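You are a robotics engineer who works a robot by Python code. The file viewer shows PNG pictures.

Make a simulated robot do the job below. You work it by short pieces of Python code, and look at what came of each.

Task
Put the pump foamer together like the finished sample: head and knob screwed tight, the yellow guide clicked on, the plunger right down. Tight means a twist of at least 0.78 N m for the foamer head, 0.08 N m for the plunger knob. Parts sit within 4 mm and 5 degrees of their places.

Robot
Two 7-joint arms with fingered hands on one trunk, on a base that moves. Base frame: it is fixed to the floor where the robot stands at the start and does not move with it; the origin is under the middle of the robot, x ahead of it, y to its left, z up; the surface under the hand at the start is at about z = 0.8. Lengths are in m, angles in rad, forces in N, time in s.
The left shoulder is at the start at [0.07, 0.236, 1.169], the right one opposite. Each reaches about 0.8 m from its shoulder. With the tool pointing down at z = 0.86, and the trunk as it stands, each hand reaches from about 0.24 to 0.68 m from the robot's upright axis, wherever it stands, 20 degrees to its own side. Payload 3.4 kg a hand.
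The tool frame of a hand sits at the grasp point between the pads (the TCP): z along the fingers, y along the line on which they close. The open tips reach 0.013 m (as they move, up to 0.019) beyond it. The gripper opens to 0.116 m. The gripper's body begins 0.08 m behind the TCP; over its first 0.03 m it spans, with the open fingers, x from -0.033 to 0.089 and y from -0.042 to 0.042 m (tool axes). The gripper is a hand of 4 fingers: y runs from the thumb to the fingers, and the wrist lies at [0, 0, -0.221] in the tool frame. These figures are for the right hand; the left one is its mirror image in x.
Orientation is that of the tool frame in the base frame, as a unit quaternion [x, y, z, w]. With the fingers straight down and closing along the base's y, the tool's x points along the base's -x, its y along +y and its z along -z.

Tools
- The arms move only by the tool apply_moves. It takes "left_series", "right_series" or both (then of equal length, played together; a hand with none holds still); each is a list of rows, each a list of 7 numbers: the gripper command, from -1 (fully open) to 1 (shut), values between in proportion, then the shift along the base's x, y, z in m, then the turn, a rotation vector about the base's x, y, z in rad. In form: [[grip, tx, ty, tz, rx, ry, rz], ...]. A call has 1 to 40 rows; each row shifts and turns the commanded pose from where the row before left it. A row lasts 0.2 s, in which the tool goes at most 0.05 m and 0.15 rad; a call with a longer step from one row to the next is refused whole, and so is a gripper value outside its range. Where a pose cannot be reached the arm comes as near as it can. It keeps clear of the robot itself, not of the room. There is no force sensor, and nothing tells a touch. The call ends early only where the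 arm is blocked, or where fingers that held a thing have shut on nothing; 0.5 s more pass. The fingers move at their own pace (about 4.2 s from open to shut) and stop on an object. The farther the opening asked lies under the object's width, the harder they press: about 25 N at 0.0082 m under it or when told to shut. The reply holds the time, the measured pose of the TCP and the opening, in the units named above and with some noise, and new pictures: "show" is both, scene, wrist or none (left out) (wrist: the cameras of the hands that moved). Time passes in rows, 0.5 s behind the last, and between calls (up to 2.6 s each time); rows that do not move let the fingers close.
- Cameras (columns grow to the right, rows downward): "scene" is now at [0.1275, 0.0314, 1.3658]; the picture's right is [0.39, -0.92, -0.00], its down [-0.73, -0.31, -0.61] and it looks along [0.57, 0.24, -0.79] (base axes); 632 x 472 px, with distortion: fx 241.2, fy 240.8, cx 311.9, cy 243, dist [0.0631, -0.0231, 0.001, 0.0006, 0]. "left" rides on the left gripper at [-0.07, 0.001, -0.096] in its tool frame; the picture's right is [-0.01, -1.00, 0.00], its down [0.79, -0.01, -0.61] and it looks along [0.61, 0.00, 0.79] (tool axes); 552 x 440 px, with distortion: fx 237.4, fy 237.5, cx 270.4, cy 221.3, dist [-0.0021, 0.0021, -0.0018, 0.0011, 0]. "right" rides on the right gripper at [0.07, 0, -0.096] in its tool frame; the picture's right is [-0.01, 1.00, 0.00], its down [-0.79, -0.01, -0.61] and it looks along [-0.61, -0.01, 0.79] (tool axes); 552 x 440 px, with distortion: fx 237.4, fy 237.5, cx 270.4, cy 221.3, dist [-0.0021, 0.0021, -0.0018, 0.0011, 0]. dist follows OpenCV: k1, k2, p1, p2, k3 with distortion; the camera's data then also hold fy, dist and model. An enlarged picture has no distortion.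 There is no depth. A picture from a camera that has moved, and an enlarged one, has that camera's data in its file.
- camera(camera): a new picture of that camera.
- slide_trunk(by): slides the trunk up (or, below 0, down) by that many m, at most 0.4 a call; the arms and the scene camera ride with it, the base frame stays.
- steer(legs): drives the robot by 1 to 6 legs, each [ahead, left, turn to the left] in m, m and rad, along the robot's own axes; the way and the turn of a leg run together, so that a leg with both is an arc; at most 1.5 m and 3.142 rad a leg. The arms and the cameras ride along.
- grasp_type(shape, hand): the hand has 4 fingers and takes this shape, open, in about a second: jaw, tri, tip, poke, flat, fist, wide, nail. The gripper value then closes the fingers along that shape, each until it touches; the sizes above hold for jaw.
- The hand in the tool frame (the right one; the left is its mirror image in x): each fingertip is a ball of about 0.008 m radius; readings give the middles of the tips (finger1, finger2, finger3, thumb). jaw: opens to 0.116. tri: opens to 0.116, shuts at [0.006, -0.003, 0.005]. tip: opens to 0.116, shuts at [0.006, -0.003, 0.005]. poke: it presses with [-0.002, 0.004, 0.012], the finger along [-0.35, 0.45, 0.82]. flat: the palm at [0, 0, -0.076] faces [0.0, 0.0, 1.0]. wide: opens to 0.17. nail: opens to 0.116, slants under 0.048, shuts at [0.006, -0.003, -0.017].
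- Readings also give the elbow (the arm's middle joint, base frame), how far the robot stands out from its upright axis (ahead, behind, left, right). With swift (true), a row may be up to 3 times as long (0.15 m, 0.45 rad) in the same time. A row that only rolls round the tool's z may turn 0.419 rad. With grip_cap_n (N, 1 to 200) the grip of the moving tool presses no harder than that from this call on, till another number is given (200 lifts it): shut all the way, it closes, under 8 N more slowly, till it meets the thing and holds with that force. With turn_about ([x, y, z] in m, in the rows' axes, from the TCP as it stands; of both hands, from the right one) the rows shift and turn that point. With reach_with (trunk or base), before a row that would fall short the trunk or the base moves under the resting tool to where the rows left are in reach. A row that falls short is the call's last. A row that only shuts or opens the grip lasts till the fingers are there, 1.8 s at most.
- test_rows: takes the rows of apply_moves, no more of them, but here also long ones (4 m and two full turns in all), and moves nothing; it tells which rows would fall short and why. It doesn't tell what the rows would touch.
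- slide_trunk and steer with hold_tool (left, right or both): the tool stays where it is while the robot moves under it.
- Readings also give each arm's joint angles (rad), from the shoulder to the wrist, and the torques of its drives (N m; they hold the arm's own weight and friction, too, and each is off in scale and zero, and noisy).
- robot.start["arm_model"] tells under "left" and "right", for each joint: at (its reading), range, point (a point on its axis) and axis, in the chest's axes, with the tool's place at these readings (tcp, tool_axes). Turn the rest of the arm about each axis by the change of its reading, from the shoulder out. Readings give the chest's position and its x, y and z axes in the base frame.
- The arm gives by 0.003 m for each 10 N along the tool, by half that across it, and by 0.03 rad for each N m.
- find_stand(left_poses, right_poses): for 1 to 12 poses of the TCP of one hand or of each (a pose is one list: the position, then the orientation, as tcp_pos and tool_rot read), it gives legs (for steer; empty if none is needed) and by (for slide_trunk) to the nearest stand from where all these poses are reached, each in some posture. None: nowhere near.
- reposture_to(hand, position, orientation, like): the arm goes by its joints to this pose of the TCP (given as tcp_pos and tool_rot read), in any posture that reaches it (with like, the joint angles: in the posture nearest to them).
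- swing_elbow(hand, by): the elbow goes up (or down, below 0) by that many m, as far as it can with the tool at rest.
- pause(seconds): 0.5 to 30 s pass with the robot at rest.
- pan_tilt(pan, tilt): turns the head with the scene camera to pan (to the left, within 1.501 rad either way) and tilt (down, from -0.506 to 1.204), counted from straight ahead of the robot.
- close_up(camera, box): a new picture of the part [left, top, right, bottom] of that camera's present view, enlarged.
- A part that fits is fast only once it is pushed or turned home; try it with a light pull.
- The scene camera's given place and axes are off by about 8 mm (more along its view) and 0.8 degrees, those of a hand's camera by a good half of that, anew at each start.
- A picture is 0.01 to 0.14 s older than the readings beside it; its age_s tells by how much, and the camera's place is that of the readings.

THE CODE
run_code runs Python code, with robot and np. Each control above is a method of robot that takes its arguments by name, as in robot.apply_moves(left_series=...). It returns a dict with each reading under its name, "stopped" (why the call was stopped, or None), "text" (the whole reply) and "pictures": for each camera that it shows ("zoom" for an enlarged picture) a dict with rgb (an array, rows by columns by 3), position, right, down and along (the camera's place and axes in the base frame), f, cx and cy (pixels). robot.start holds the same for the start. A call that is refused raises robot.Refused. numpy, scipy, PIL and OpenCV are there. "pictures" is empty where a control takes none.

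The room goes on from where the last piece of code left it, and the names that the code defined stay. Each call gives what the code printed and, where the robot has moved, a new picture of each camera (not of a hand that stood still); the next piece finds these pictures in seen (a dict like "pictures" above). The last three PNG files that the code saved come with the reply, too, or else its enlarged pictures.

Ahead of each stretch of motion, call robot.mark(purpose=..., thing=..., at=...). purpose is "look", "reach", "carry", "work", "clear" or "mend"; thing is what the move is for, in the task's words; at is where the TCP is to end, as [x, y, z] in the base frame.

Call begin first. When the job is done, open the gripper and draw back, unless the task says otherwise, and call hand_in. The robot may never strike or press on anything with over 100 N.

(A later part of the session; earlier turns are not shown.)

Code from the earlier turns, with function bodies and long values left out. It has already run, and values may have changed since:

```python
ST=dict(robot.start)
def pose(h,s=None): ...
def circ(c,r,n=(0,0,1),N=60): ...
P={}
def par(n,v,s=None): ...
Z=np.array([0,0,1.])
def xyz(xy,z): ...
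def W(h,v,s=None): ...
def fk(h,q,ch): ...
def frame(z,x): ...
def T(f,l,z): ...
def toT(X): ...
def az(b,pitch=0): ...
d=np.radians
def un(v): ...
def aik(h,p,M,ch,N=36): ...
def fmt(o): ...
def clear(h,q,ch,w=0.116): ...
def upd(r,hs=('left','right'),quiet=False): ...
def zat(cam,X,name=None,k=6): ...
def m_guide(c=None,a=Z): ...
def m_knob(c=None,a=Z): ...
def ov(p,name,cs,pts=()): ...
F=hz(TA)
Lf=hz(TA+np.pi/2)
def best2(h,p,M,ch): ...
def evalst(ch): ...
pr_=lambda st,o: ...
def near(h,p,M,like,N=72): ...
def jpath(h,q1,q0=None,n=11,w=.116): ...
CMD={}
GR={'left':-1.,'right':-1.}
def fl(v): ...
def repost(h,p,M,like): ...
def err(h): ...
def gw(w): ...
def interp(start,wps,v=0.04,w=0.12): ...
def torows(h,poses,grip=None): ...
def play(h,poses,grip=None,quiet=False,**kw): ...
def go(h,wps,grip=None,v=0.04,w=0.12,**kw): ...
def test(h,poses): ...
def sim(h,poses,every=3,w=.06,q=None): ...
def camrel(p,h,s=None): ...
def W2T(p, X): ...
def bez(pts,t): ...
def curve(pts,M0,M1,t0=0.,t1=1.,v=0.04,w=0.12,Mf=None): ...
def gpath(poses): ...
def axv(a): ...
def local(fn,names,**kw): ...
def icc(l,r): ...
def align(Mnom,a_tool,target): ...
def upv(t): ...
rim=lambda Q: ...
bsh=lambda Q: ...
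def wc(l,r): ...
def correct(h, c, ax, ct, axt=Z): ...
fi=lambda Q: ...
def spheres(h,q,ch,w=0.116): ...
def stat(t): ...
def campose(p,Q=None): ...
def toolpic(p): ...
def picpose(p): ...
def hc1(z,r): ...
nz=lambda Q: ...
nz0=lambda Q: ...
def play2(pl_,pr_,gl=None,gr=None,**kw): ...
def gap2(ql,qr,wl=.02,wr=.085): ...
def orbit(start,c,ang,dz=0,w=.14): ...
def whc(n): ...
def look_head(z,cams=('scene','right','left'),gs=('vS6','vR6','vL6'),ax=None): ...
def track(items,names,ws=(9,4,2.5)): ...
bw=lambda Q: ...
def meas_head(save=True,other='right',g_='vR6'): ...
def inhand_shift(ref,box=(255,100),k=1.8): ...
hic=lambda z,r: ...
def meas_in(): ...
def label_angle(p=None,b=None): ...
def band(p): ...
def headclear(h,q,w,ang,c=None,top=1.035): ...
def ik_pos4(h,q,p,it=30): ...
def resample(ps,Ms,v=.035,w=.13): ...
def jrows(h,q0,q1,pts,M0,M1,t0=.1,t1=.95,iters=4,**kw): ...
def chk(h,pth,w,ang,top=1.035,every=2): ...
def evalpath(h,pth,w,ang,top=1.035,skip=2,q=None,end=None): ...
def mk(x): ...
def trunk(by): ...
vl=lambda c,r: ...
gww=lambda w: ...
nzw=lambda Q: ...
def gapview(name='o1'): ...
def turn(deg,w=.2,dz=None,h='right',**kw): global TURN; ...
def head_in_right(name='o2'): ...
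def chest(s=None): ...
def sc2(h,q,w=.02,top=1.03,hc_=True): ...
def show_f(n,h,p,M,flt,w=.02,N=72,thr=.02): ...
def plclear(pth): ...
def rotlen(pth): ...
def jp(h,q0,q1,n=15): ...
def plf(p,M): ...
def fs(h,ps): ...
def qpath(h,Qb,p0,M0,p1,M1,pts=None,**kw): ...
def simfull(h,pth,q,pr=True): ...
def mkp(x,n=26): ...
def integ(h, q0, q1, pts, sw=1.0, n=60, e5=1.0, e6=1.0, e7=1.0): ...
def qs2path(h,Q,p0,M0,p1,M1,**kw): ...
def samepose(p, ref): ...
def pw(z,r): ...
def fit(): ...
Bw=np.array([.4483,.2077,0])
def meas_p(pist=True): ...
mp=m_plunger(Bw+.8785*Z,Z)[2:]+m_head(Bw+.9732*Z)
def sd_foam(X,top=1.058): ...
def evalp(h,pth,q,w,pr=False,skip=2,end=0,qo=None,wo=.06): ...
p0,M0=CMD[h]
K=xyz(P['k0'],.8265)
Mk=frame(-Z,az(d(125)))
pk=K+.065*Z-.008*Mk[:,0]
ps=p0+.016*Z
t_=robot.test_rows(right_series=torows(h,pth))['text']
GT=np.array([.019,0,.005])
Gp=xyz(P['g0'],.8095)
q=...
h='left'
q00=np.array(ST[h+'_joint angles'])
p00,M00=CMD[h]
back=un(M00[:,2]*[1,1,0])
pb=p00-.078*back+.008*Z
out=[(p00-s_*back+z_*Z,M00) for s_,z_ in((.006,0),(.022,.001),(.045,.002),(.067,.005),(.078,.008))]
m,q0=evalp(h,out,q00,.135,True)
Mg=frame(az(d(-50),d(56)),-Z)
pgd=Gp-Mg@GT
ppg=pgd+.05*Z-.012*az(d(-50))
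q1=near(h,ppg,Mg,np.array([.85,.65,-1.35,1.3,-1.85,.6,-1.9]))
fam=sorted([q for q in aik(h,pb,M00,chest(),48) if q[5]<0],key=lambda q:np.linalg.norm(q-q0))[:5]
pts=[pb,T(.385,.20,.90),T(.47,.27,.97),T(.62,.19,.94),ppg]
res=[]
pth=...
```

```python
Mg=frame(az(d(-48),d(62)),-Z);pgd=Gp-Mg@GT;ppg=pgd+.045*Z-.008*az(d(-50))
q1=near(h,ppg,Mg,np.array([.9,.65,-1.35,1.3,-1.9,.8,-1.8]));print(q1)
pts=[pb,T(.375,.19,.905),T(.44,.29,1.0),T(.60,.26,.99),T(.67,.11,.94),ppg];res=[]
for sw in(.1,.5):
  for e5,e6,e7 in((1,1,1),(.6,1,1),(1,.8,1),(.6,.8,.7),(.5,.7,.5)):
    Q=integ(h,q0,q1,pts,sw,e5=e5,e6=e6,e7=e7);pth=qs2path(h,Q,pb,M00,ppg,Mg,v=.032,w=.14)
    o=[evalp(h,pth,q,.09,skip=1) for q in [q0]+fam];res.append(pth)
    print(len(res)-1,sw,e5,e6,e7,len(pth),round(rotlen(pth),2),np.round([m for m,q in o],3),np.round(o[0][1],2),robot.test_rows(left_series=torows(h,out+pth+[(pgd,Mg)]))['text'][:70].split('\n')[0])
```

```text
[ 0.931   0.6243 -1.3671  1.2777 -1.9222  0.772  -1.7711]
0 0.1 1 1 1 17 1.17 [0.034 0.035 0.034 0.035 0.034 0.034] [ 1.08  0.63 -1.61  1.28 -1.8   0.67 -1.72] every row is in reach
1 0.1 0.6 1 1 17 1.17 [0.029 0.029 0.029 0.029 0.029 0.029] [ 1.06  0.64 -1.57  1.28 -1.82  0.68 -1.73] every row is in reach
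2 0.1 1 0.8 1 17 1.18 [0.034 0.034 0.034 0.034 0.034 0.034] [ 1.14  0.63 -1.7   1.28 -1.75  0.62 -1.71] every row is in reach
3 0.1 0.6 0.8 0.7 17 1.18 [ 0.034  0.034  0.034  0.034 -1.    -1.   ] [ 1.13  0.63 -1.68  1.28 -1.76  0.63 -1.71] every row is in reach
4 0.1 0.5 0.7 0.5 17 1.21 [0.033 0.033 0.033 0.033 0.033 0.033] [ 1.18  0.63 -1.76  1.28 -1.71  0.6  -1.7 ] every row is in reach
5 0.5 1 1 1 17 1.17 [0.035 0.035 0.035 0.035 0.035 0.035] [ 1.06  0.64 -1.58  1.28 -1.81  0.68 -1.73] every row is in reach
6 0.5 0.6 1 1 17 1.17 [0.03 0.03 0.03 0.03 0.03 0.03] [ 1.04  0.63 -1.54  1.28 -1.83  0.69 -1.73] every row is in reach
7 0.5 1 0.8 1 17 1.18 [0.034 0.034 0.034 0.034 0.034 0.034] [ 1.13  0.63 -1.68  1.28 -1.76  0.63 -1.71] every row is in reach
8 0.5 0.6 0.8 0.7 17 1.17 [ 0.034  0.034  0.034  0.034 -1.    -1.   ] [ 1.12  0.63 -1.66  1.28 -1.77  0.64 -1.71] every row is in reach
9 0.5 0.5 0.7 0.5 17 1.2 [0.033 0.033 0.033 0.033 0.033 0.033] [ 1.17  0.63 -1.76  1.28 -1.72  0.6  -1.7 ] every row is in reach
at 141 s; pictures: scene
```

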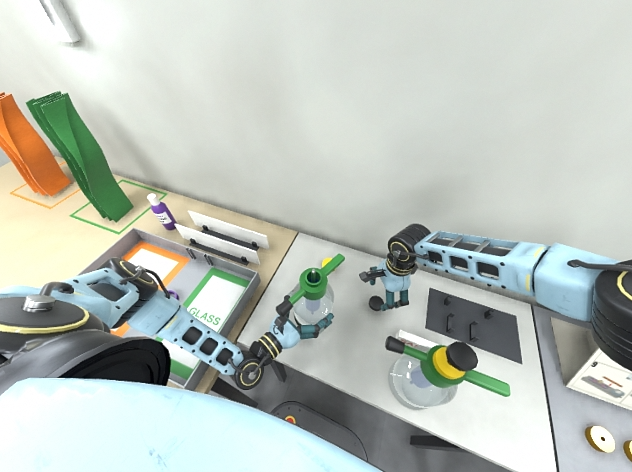

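```python
robot.mark(purpose='clear',thing='foamer bottle',at=fl(pb))
play('left',[CMD['left']]+out,gww(.132))
upd(robot.grasp_type(shape='jaw',hand='left'),['left']);GR['left']=-1.
q0=np.array(ST['left_joint angles'])
Q=integ(h,q0,q1,pts,.3);pth=qs2path(h,Q,pb,M00,ppg,Mg,v=.032,w=.14)
print(evalp(h,pth,q0,.09,True));test(h,pth+[(pgd,Mg)])
b=zat('scene',Bw+.97*Z,'b',k=4);ov(b,'o2',m_guide()+mp)
```

```text
! left joints allow a turn about the tool's z of [0.524, -5.236]
t 143.4 left p [0.3717 0.2174 0.8792] T [0.4181 0.1029 0.8792] z [ 0.991 -0.093 -0.092] x [-0.091  0.01  -0.996] w 0.1322 
   q [0.482, 0.876, -2.066, 1.763, -1.484, -1.412, -2.379] elbT [0.255 0.376 1.129] tau [2.26, 3.24, 1.08, 3.09, -0.6, -0.67, 0.0]
  err left [0.0025 0.0003 0.0003] [0.0018 0.0047 0.0024] chest z 1.3081
  clr sam 0.163 tab 0.023 roo 0.038 bot 0.084 bod 0.163
t 144.3 left p [0.3717 0.2171 0.8792] T [0.4181 0.1026 0.8792] z [ 0.991 -0.093 -0.092] x [-0.091  0.01  -0.996] w 0.115 
   q [0.482, 0.876, -2.066, 1.761, -1.484, -1.412, -2.377] elbT [0.255 0.376 1.129] tau [2.72, 3.74, 1.13, 3.52, -0.55, -0.61, 0.0]
0  [0.41  0.116 0.885] [ 0.52  0.97 -2.1   1.85 -1.49 -1.35 -2.37] elb [0.25 0.4  1.15] sam 0.187 roo 0.035 bod 0.165 foam 0.028 arm 0.175
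1  [0.406 0.143 0.897] [ 0.6   1.15 -2.15  1.98 -1.51 -1.21 -2.34] elb [0.24 0.42 1.19] sam 0.207 roo 0.042 bod 0.159 foam 0.035 arm 0.188
2  [0.409 0.169 0.911] [ 0.68  1.31 -2.17  2.08 -1.54 -1.07 -2.3 ] elb [0.23 0.44 1.22] sam 0.226 roo 0.037 bod 0.161 foam 0.040 arm 0.198
3  [0.419 0.193 0.927] [ 0.76  1.45 -2.17  2.14 -1.57 -0.93 -2.26] elb [0.21 0.45 1.26] sam 0.244 roo 0.035 bod 0.170 foam 0.041 arm 0.204
4  [0.438 0.211 0.941] [ 0.83  1.57 -2.13  2.17 -1.6  -0.77 -2.21] elb [0.19 0.46 1.28] sam 0.259 roo 0.047 bod 0.184 foam 0.044 arm 0.206
5  [0.462 0.223 0.953] [ 0.89  1.63 -2.07  2.17 -1.63 -0.62 -2.17] elb [0.18 0.46 1.29] sam 0.270 roo 0.061 bod 0.195 foam 0.052 arm 0.204
6  [0.491 0.228 0.961] [ 0.95  1.64 -2.    2.14 -1.67 -0.47 -2.12] elb [0.18 0.46 1.29] sam 0.278 roo 0.061 bod 0.207 foam 0.053 arm 0.198
7  [0.52  0.225 0.965] [ 1.    1.6  -1.93  2.1  -1.7  -0.33 -2.08] elb [0.19 0.46 1.29] sam 0.281 roo 0.067 bod 0.218 foam 0.051 arm 0.188
8  [0.549 0.216 0.965] [ 1.05  1.53 -1.88  2.04 -1.71 -0.2  -2.04] elb [0.21 0.46 1.28] sam 0.282 roo 0.071 bod 0.228 foam 0.048 arm 0.176
9  [0.576 0.203 0.961] [ 1.09  1.43 -1.85  1.97 -1.7  -0.09 -2.03] elb [0.23 0.45 1.27] sam 0.280 roo 0.074 bod 0.234 foam 0.046 arm 0.163
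10  [0.6   0.186 0.954] [ 0.97  1.34 -1.66  1.89 -1.78  0.04 -1.93] elb [0.25 0.44 1.25] sam 0.278 roo 0.076 bod 0.238 foam 0.045 arm 0.150
11  [0.621 0.167 0.945] [ 0.97  1.23 -1.6   1.81 -1.81  0.16 -1.89] elb [0.28 0.43 1.24] sam 0.273 roo 0.080 bod 0.238 foam 0.044 arm 0.138
12  [0.64  0.147 0.933] [ 1.    1.11 -1.58  1.72 -1.82  0.26 -1.84] elb [0.3  0.42 1.23] sam 0.267 roo 0.087 bod 0.236 foam 0.040 arm 0.129
13  [0.655 0.125 0.919] [ 1.02  0.98 -1.58  1.62 -1.83  0.37 -1.81] elb [0.33 0.39 1.22] sam 0.261 roo 0.075 bod 0.231 foam 0.040 arm 0.112
14  [0.667 0.104 0.901] [ 1.05  0.85 -1.58  1.5  -1.82  0.48 -1.77] elb [0.35 0.37 1.21] sam 0.257 roo 0.062 bod 0.219 foam 0.044 arm 0.095
15  [0.675 0.086 0.879] [ 1.07  0.7  -1.6   1.35 -1.81  0.61 -1.74] elb [0.38 0.34 1.2 ] sam 0.256 roo 0.053 bod 0.202 foam 0.051 arm 0.087
16  [0.677 0.081 0.868] [ 1.08  0.63 -1.61  1.27 -1.79  0.66 -1.73] elb [0.39 0.32 1.2 ] sam 0.258 roo 0.052 bod 0.193 foam 0.055 arm 0.081
(np.float64(0.035400907783566804), array([ 1.082 ,  0.6329, -1.6104,  1.2745, -1.794 ,  0.6645, -1.7256]))
every row is in reach
left fingertips at the last pose, as now bent (base frame): [[0.684, 0.311, 0.827], [0.656, 0.329, 0.81], [0.586, 0.215, 0.81], [0.614, 0.197, 0.827]]
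at 144 s; pictures: scene, left, b.png, o2.png
```

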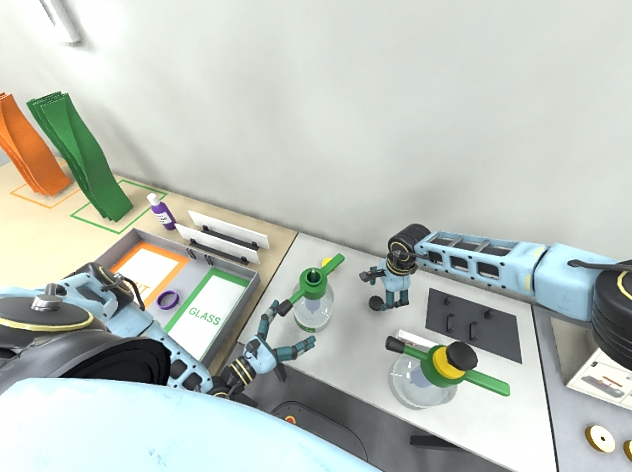

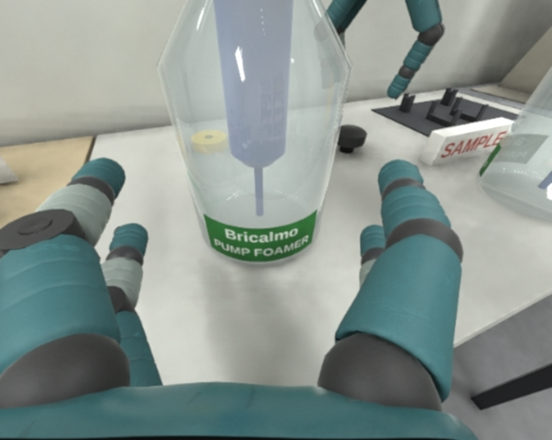

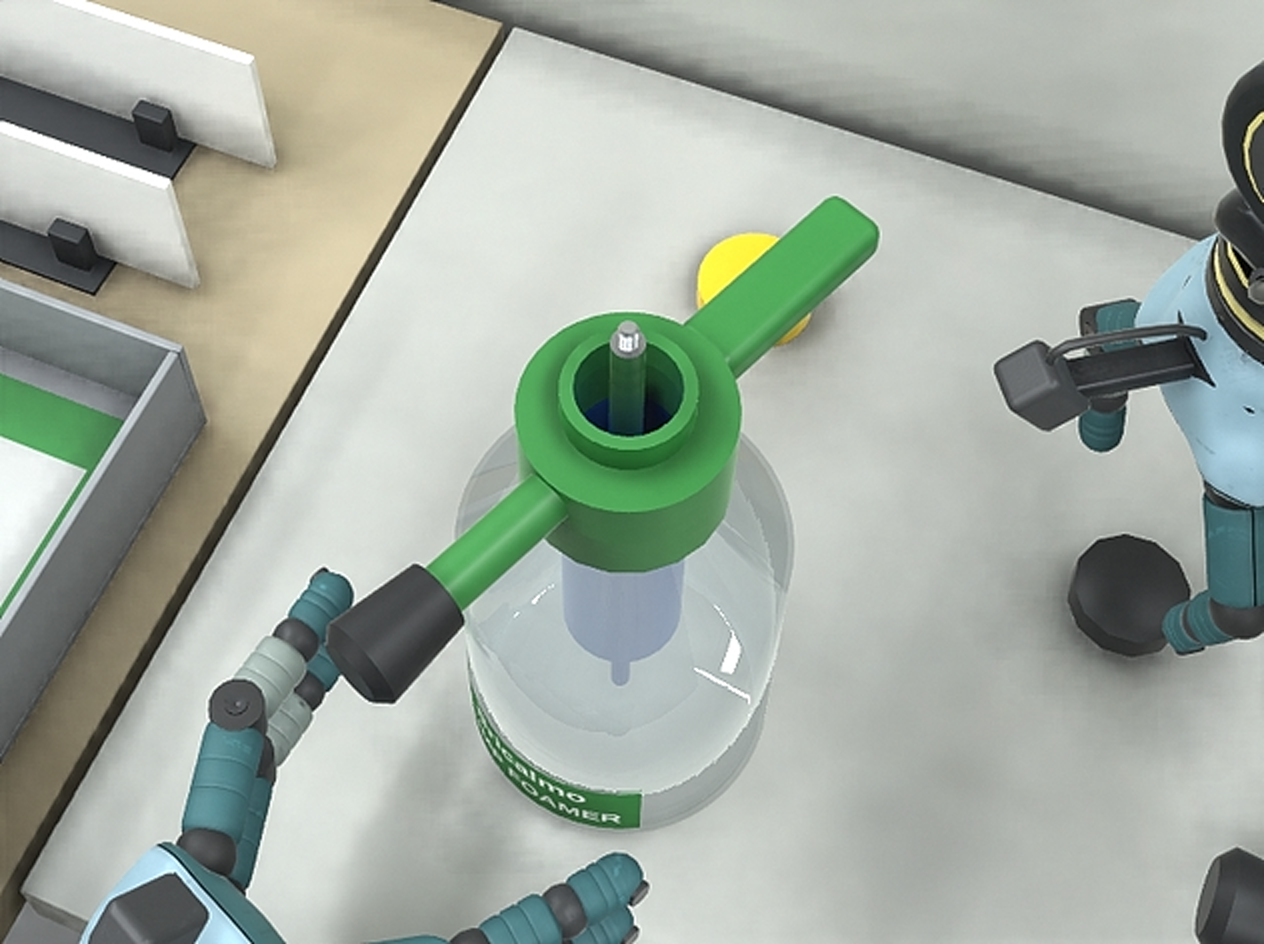

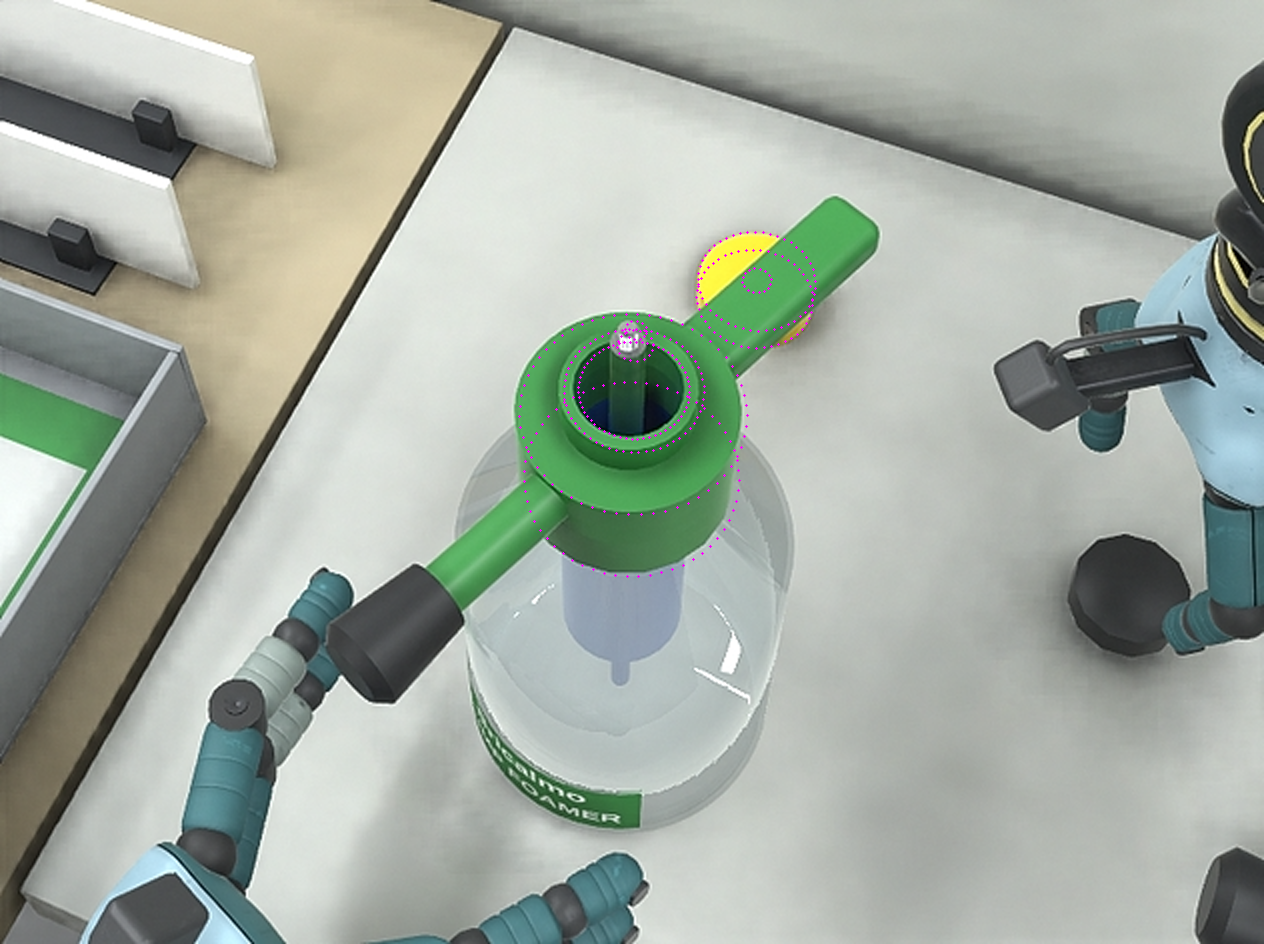

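```python
robot.mark(purpose='reach',thing='yellow guide',at=fl(pgd))
play('left',pth,gw(.064))
a=zat('left',Gp,'a',k=3);b=zat('scene',Gp+.03*Z,'b',k=5)
e=track([(a,lambda Q:(xyz(Q['g0'],Q['zt']+Q['g_h']),Z,Q['g_ri']),None,.001),(a,lambda Q:(xyz(Q['g0'],Q['zt']+Q['g_h']),Z,Q['g_R']),[(-170,-10)],.001)],['g0']);print(e,P['g0'])
ov(a,'o1',m_guide())
```

```text
! left joints allow a turn about the tool's z of [1.222, -4.887]
t 148.2 left p [0.6285 0.27   0.8663] T [0.6793 0.0803 0.8663] z [ 0.399 -0.249 -0.882] x [-0.753  0.459 -0.471] w 0.0636 
   q [1.056, 0.637, -1.573, 1.276, -1.808, 0.675, -1.74] elbT [0.383 0.32  1.191] tau [12.03, 1.19, 5.51, 1.26, 0.1, -0.35, -0.02]
  err left [ 0.002   0.0003 -0.0015] [-0.0046  0.001  -0.0003] chest z 1.3099
  clr sam 0.260 tab 0.109 roo 0.061 bot 0.064 bod 0.192
1.34 [0.6211 0.2703]
at 148 s; pictures: scene, left, a.png, b.png, o1.png
```

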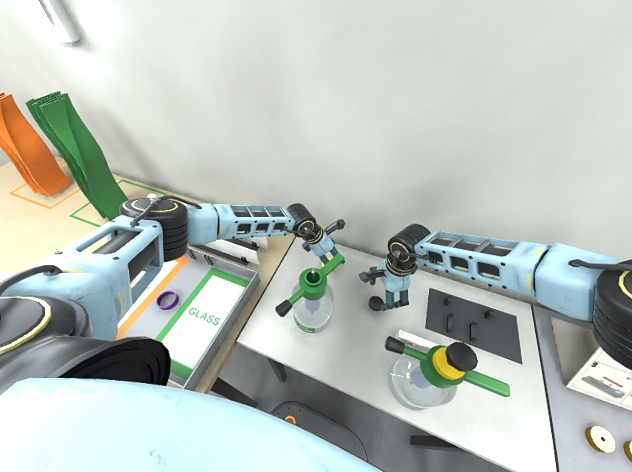

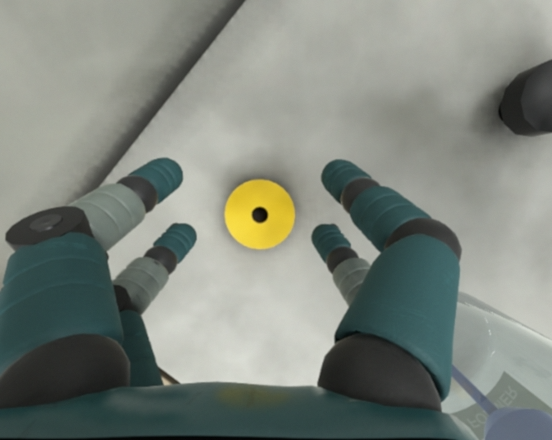

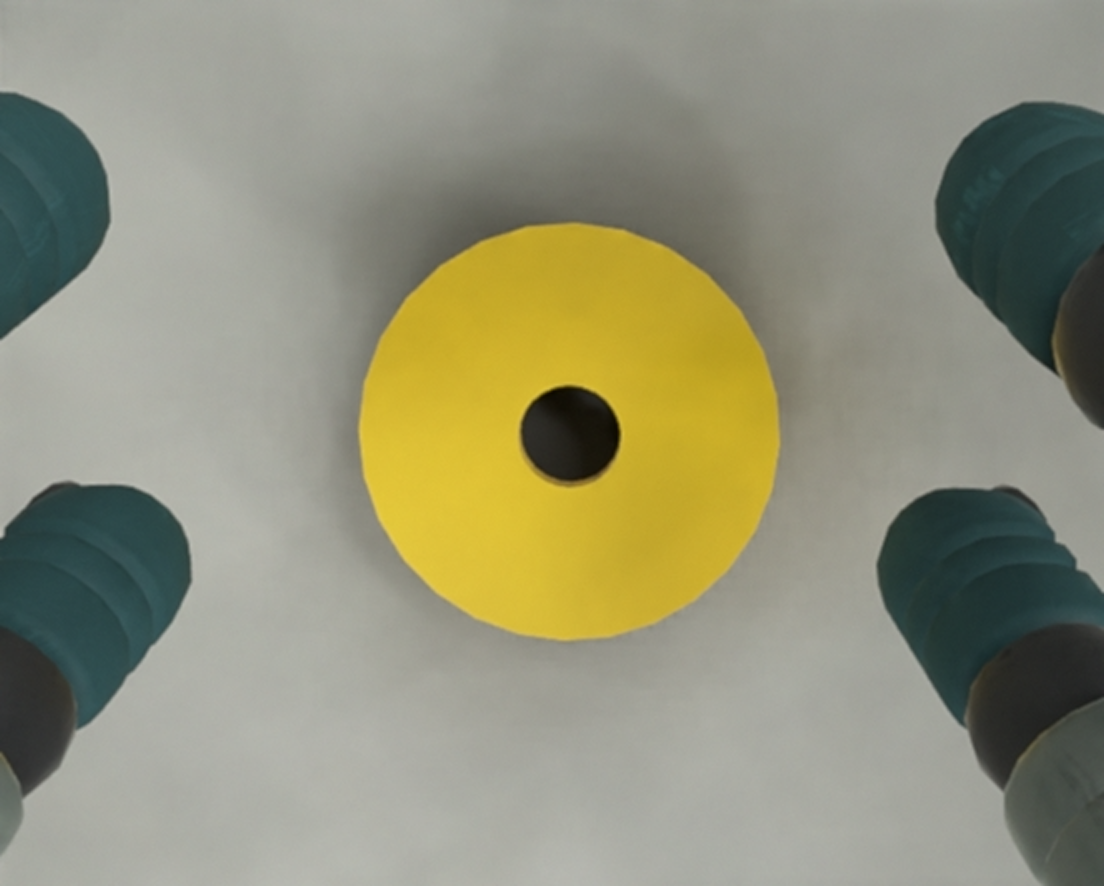

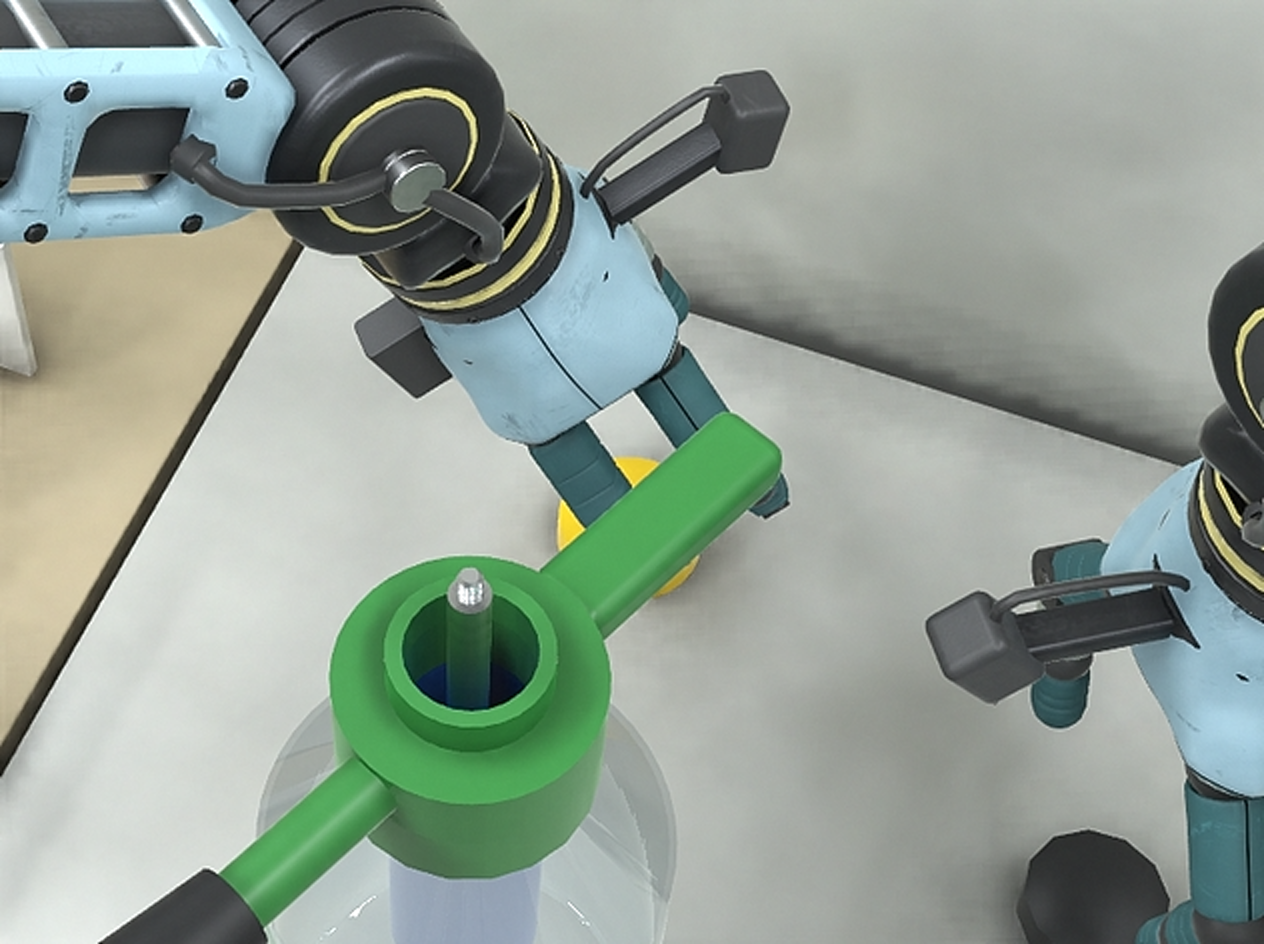

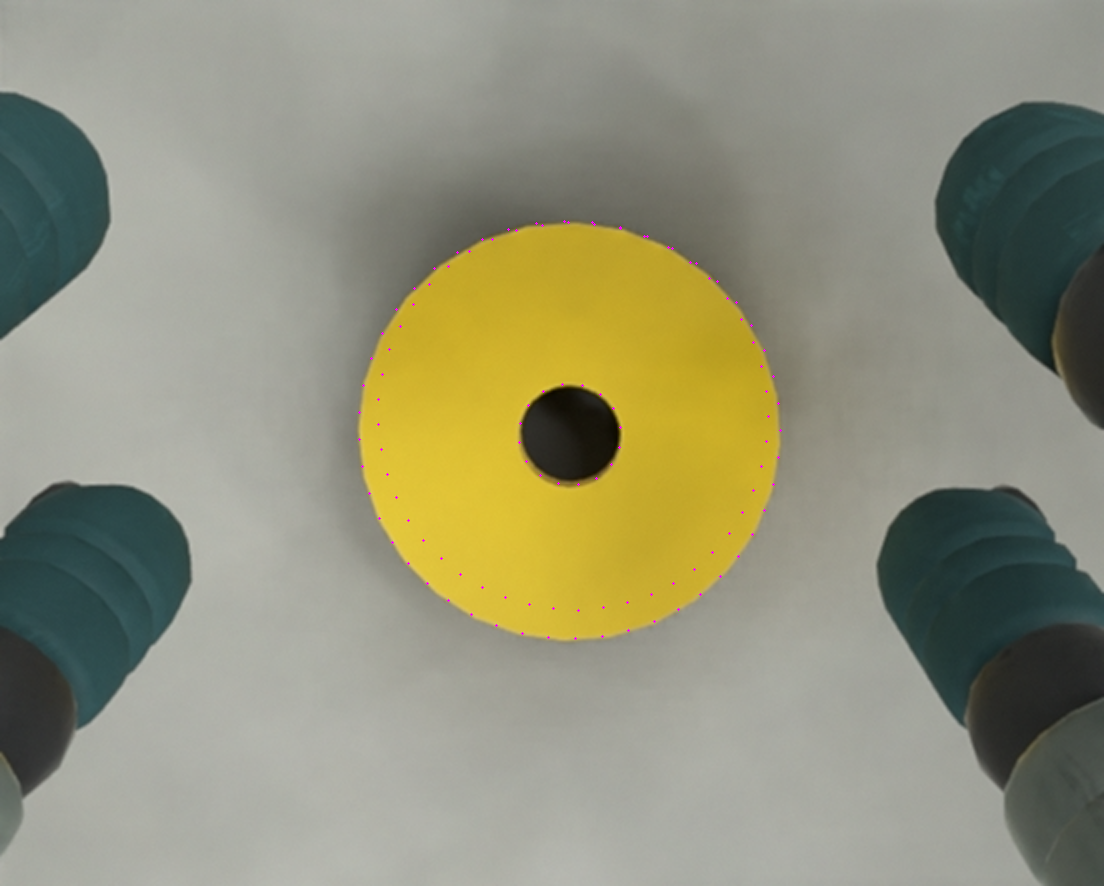

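```python
pp,A=picpose(a);print(pp+A@GT,W('left',GT))
Gp=xyz(P['g0'],.8097);dl=Gp-(pp+A@GT);print(dl)
p,M=CMD['left'];play('left',[(p+dl*[.5,.5,.25],M),(p+dl*[1,1,.6],M),(p+dl*[1,1,.88],M),(p+dl,M)])
def tipballs(p,h):
    pp,A=picpose(p);o=campose(p)[0];return [circ(pp+A@t,.008,un(pp+A@t-o),30) for t in np.array(ST[h+'_fingertips'])]
par('gw_c',xyz(P['g0'],P['zt']),.02);par('gw_t',[0,0],.2)
def gwf(z,r): return lambda Q:(Q['gw_c']+(Q[z] if z else 0)*upv(Q['gw_t']),upv(Q['gw_t']),Q[r])
P['g_R']=.02495;P['g_ri']=.006;P['g_h']=.014
a=zat('left',Gp,'a',k=2.6)
e=track([(a,gwf('g_h','g_ri'),[(0,180)],.001),(a,gwf('g_h','g_R'),[(-190,10)],.001)],['gw_c']);pp,A=picpose(a);print(e,P['gw_c'],'pinch-guide',pp+A@GT-P['gw_c'])
ov(a,'o1',m_guide(P['gw_c'])+tipballs(a,'left')+[np.array([pp+A@(GT+[0,y,0]) for y in np.linspace(-.03,.03,13)]),np.array([P['gw_c']+.008*Z+A[:,1]*y for y in np.linspace(-.025,.025,51)])])
```

```text
[0.6159 0.2759 0.8532] [0.6162 0.2775 0.8529]
[ 0.0053 -0.0056 -0.0435]
! left joints allow a turn about the tool's z of [1.047, -5.061]
t 149.5 left p [0.6333 0.2631 0.8235] T [0.6819 0.0724 0.8235] z [ 0.399 -0.249 -0.882] x [-0.753  0.459 -0.471] w 0.0636 
   q [0.986, 0.518, -1.571, 1.082, -1.766, 0.602, -1.841] elbT [0.385 0.29  1.168] tau [11.37, 0.59, 4.91, 1.29, 0.03, -0.49, 0.02]
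  err left [ 0.0016 -0.001  -0.0008] [-0.0046  0.001  -0.0003] chest z 1.3099
  clr sam 0.270 tab 0.065 roo 0.057 bot 0.061 bod 0.170
0.48 [0.6211 0.2725 0.8019] pinch-guide [ 0.0004 -0.0018  0.009 ]
at 149 s; pictures: scene, left, a.png, o1.png
```

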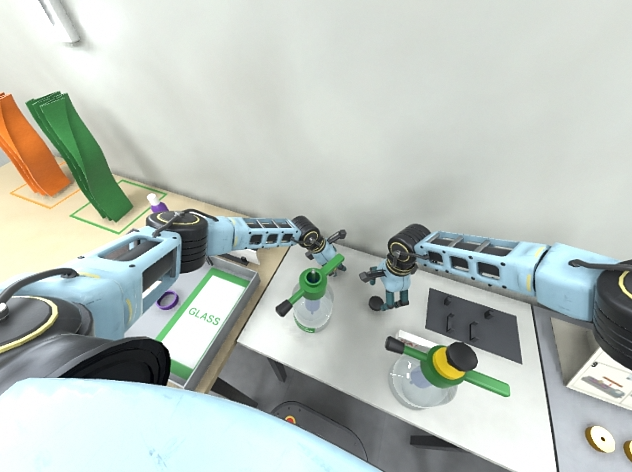

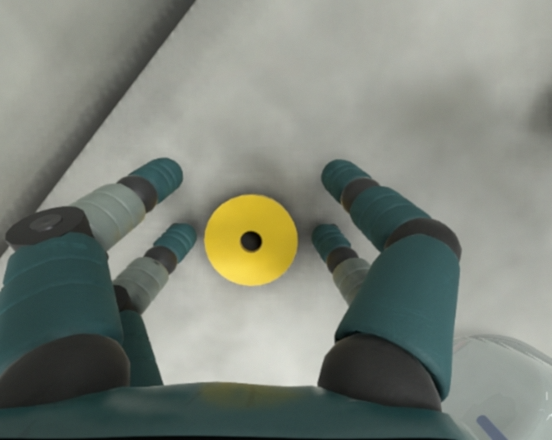

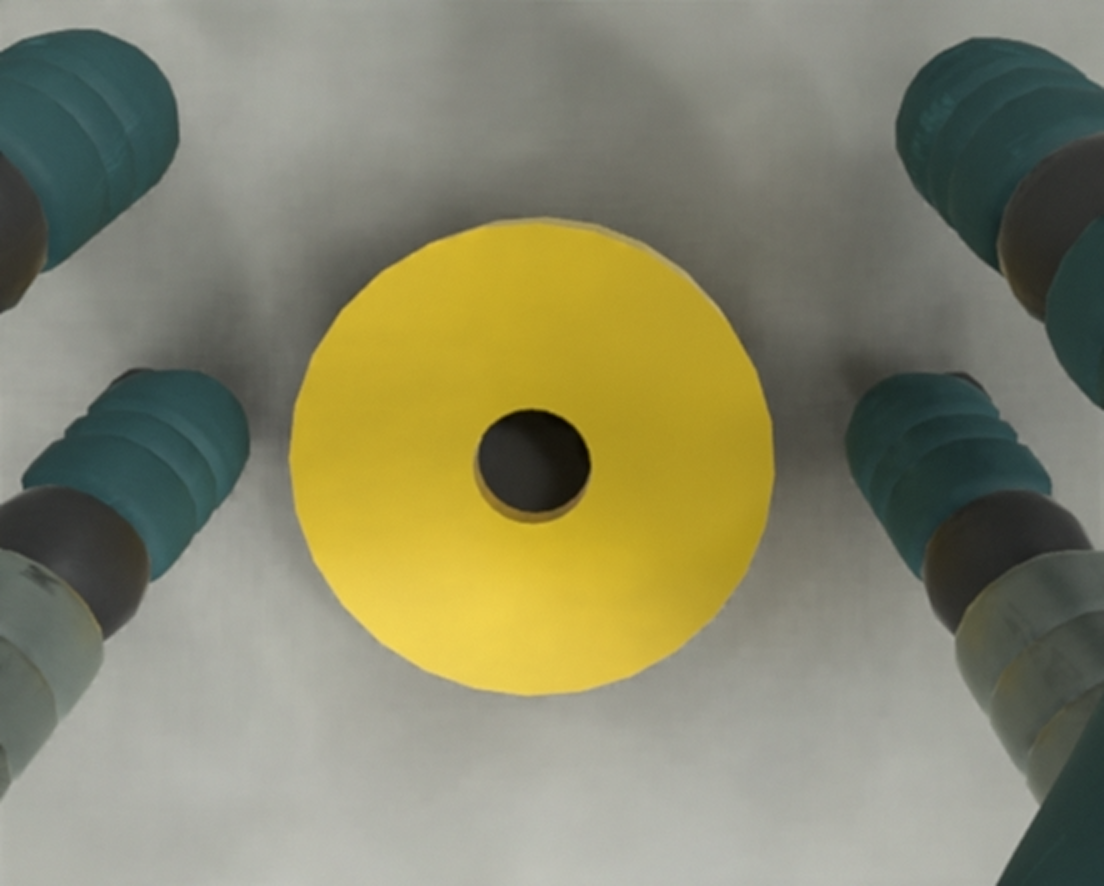

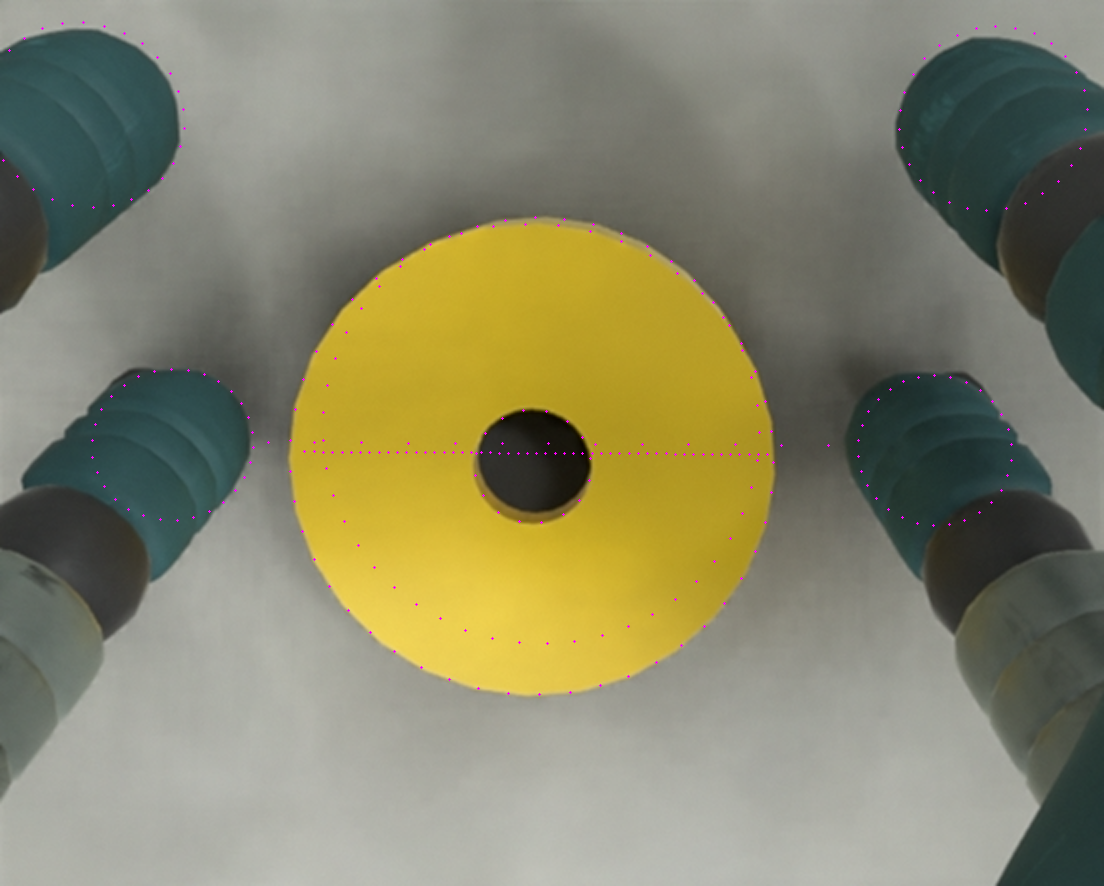

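```python
p,M=CMD['left'];p=p+[-.0005,.0015,0]
play('left',[(p,M),(p,M)],[gw(.057),gw(.041)],grip_cap_n=6)
print(ST['left_fingertips'])
def meas_g(names=['gw_c'],save='o1',k=2.6):
    a=zat('left',W('left',GT),k=k)
    e=track([(a,gwf('g_h','g_ri'),[(0,180)],.001),(a,gwf('g_h','g_R'),[(-160,-20)],.001)],names);pp,A=picpose(a);print(e,P['gw_c'],P['gw_t'],'pinch-guide',pp+A@GT-P['gw_c'])
    ov(a,save,m_guide(P['gw_c'],upv(P['gw_t'])));return a
a=meas_g()
```

```text
! left joints allow a turn about the tool's z of [1.047, -5.061]
t 151.0 left p [0.6322 0.2646 0.8237] T [0.6813 0.0741 0.8237] z [ 0.401 -0.249 -0.881] x [-0.751  0.462 -0.472] w 0.0414 
   q [0.986, 0.525, -1.573, 1.089, -1.77, 0.602, -1.838] elbT [0.385 0.294 1.171] tau [11.47, 1.58, 4.5, 1.47, 0.12, -0.26, 0.02]
  err left [ 0.001  -0.001  -0.0006] [-0.0029 -0.002  -0.0021] chest z 1.3099
  clr sam 0.271 tab 0.065 roo 0.066 bot 0.061 bod 0.171
[[-0.0187, 0.0284, 0.0051], [0.0183, 0.0312, 0.0052], [0.0186, -0.0318, 0.0048], [-0.0192, -0.0282, 0.0048]]
0.52 [0.6202 0.2721 0.802 ] [0. 0.] pinch-guide [-0.0006  0.0005  0.0092]
at 151 s; pictures: scene, left, o1.png
```

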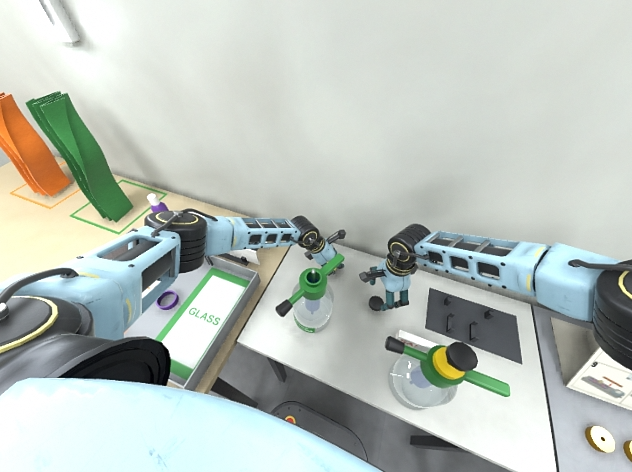

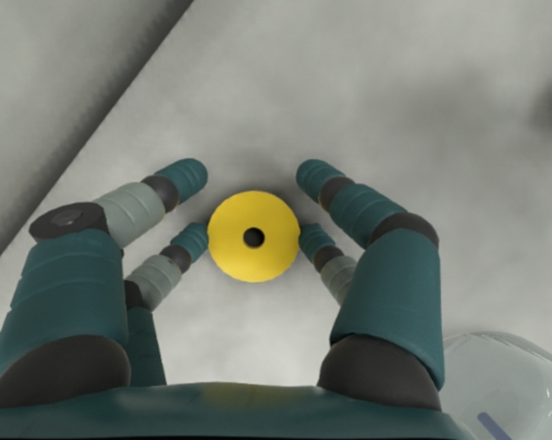

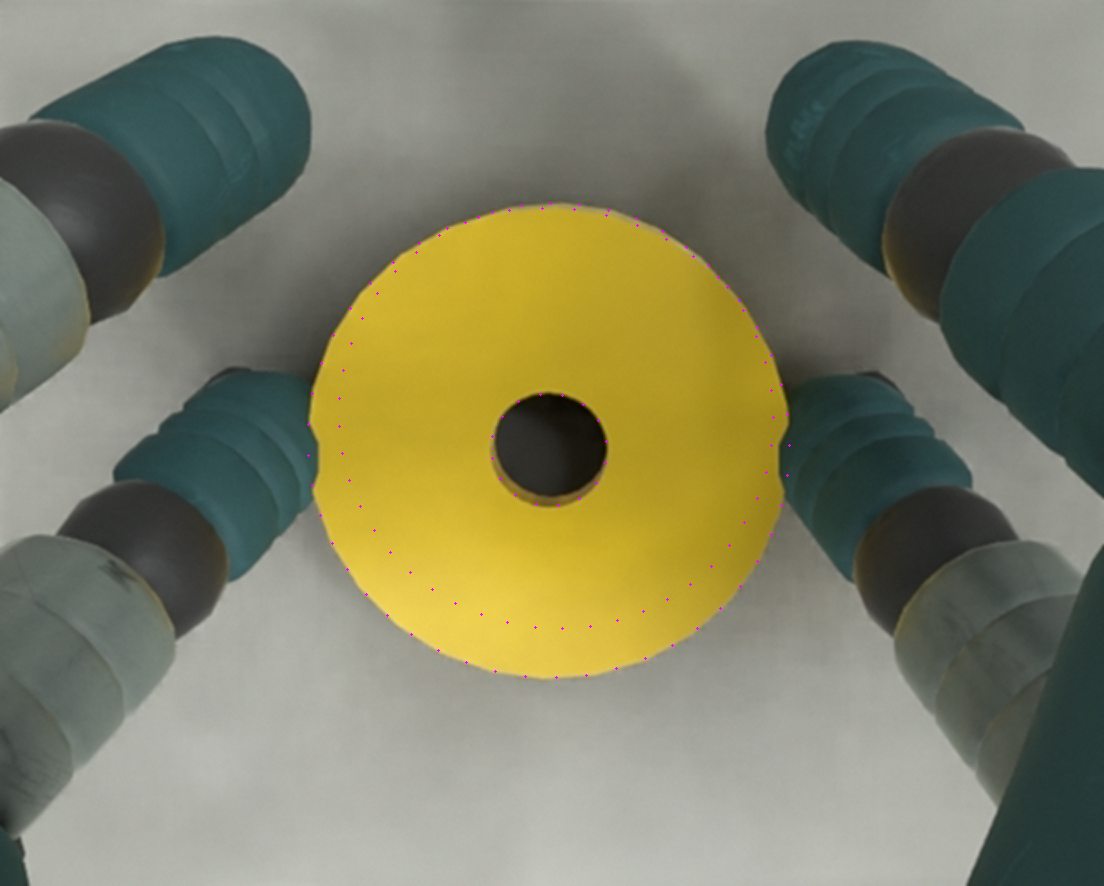

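```python
GC=W2T(a,P['gw_c']);GA=picpose(a)[1].T@Z;print(GC,GA)
Bw=np.array([.4483,.2083,0]);p,M=CMD['left'];off=pose('left')[0]+P['left_b']-p
pe=Bw+1.070*Z-M@GC-np.array([-.001,0,0])
pth=[(p+.004*Z,M),(p+.014*Z,M)]+curve([p+.014*Z,p+.16*Z+.01*Lf,p+.31*Z-.03*F+.02*Lf,pe+.04*Z+.04*F,pe],M,M,v=.03)
m,q=evalp('left',pth,np.array(ST['left_joint angles']),.047,True,end=3)
print([round(float(sd_foam(np.array([x+M@GC+.007*Z]))[0])-.026,3) for x,_ in pth])
if m>.025:
    robot.mark(purpose='carry',thing='yellow guide',at=fl(pe-.053*Z))
    play('left',pth)
    P['gw_c']=W('left',GC)+P['left_b'];a=meas_g();b=zat('scene',Bw+1.06*Z,'b',k=6)
```

```text
[ 0.0227 -0.0001  0.0135] [-0.4699 -0.0025 -0.8827]
0  [0.681 0.075 0.828] [ 0.99  0.53 -1.57  1.1  -1.77  0.61 -1.83] elb [0.39 0.3  1.17] sam 0.272 roo 0.064 bod 0.173 foam 0.058 arm 0.093
1  [0.681 0.075 0.838] [ 1.01  0.56 -1.58  1.14 -1.79  0.63 -1.8 ] elb [0.39 0.3  1.18] sam 0.272 roo 0.064 bod 0.178 foam 0.062 arm 0.091
2  [0.681 0.076 0.853] [ 1.03  0.59 -1.58  1.2  -1.8   0.65 -1.77] elb [0.39 0.31 1.18] sam 0.268 roo 0.064 bod 0.184 foam 0.062 arm 0.086
3  [0.68  0.078 0.881] [ 1.08  0.64 -1.57  1.3  -1.82  0.7  -1.71] elb [0.39 0.32 1.2 ] sam 0.260 roo 0.065 bod 0.194 foam 0.061 arm 0.082
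4  [0.678 0.08  0.908] [ 1.12  0.69 -1.56  1.39 -1.82  0.75 -1.67] elb [0.38 0.33 1.21] sam 0.254 roo 0.067 bod 0.203 foam 0.055 arm 0.086
5  [0.675 0.081 0.935] [ 1.16  0.74 -1.55  1.48 -1.82  0.8  -1.63] elb [0.38 0.35 1.22] sam 0.249 roo 0.070 bod 0.211 foam 0.041 arm 0.089
6  [0.67  0.083 0.963] [ 1.21  0.79 -1.54  1.56 -1.82  0.86 -1.6 ] elb [0.38 0.36 1.23] sam 0.246 roo 0.075 bod 0.218 foam 0.034 arm 0.088
7  [0.664 0.083 0.991] [ 1.25  0.83 -1.52  1.64 -1.81  0.91 -1.57] elb [0.37 0.36 1.25] sam 0.243 roo 0.081 bod 0.224 foam 0.034 arm 0.090
8  [0.655 0.084 1.017] [ 1.29  0.87 -1.5   1.71 -1.79  0.96 -1.53] elb [0.37 0.37 1.26] sam 0.241 roo 0.089 bod 0.227 foam 0.042 arm 0.096
9  [0.644 0.083 1.042] [ 1.32  0.91 -1.49  1.79 -1.78  1.01 -1.5 ] elb [0.37 0.38 1.26] sam 0.239 roo 0.100 bod 0.226 foam 0.040 arm 0.097
10  [0.63  0.082 1.066] [ 1.36  0.95 -1.47  1.87 -1.77  1.06 -1.45] elb [0.36 0.39 1.27] sam 0.237 roo 0.115 bod 0.222 foam 0.046 arm 0.095
11  [0.611 0.08  1.087] [ 1.39  0.99 -1.45  1.97 -1.75  1.1  -1.4 ] elb [0.35 0.4  1.28] sam 0.233 roo 0.134 bod 0.215 foam 0.057 arm 0.091
12  [0.589 0.076 1.103] [ 1.41  1.03 -1.43  2.07 -1.75  1.14 -1.34] elb [0.34 0.4  1.29] sam 0.222 roo 0.156 bod 0.204 foam 0.061 arm 0.087
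13  [0.563 0.071 1.111] [ 1.43  1.07 -1.42  2.17 -1.76  1.16 -1.26] elb [0.34 0.41 1.29] sam 0.208 roo 0.181 bod 0.188 foam 0.046 arm 0.087
14  [0.536 0.066 1.111] [ 1.43  1.1  -1.43  2.28 -1.79  1.17 -1.19] elb [0.33 0.41 1.29] sam 0.192 roo 0.209 bod 0.168 foam 0.034 arm 0.092
15  [0.51  0.063 1.101] [ 1.4   1.14 -1.45  2.38 -1.85  1.16 -1.11] elb [0.32 0.42 1.29] sam 0.172 roo 0.235 bod 0.148 foam 0.026 arm 0.101
16  [0.499 0.062 1.093] [ 1.38  1.15 -1.47  2.42 -1.89  1.15 -1.08] elb [0.32 0.42 1.29] sam 0.163 roo 0.246 bod 0.139 foam 0.024 arm 0.099
[0.101, 0.101, 0.101, 0.1, 0.098, 0.095, 0.08, 0.066, 0.056, 0.051, 0.051, 0.056, 0.06, 0.046, 0.024, 0.003, -0.007]
! left joints allow a turn about the tool's z of [1.92, -4.189]
t 154.9 left p [0.4615 0.2017 1.092 ] T [0.4998 0.0623 1.092 ] z [ 0.404 -0.246 -0.881] x [-0.752  0.458 -0.473] w 0.0405 
   q [1.361, 1.155, -1.443, 2.426, -1.901, 1.15, -1.08] elbT [0.312 0.42  1.289] tau [6.63, 1.06, 5.42, 0.46, -0.07, -0.36, -0.03]
  err left [ 0.0005  0.0005 -0.0005] [-0.0024 -0.0036  0.0027] chest z 1.3098
  clr sam 0.165 tab 0.334 roo 0.249 bot 0.146 bod 0.138
1.87 [0.4489 0.2091 1.0652] [0. 0.] pinch-guide [ 0.0009 -0.0008  0.0139]
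at 155 s; pictures: scene, left, o1.png, b.png
```

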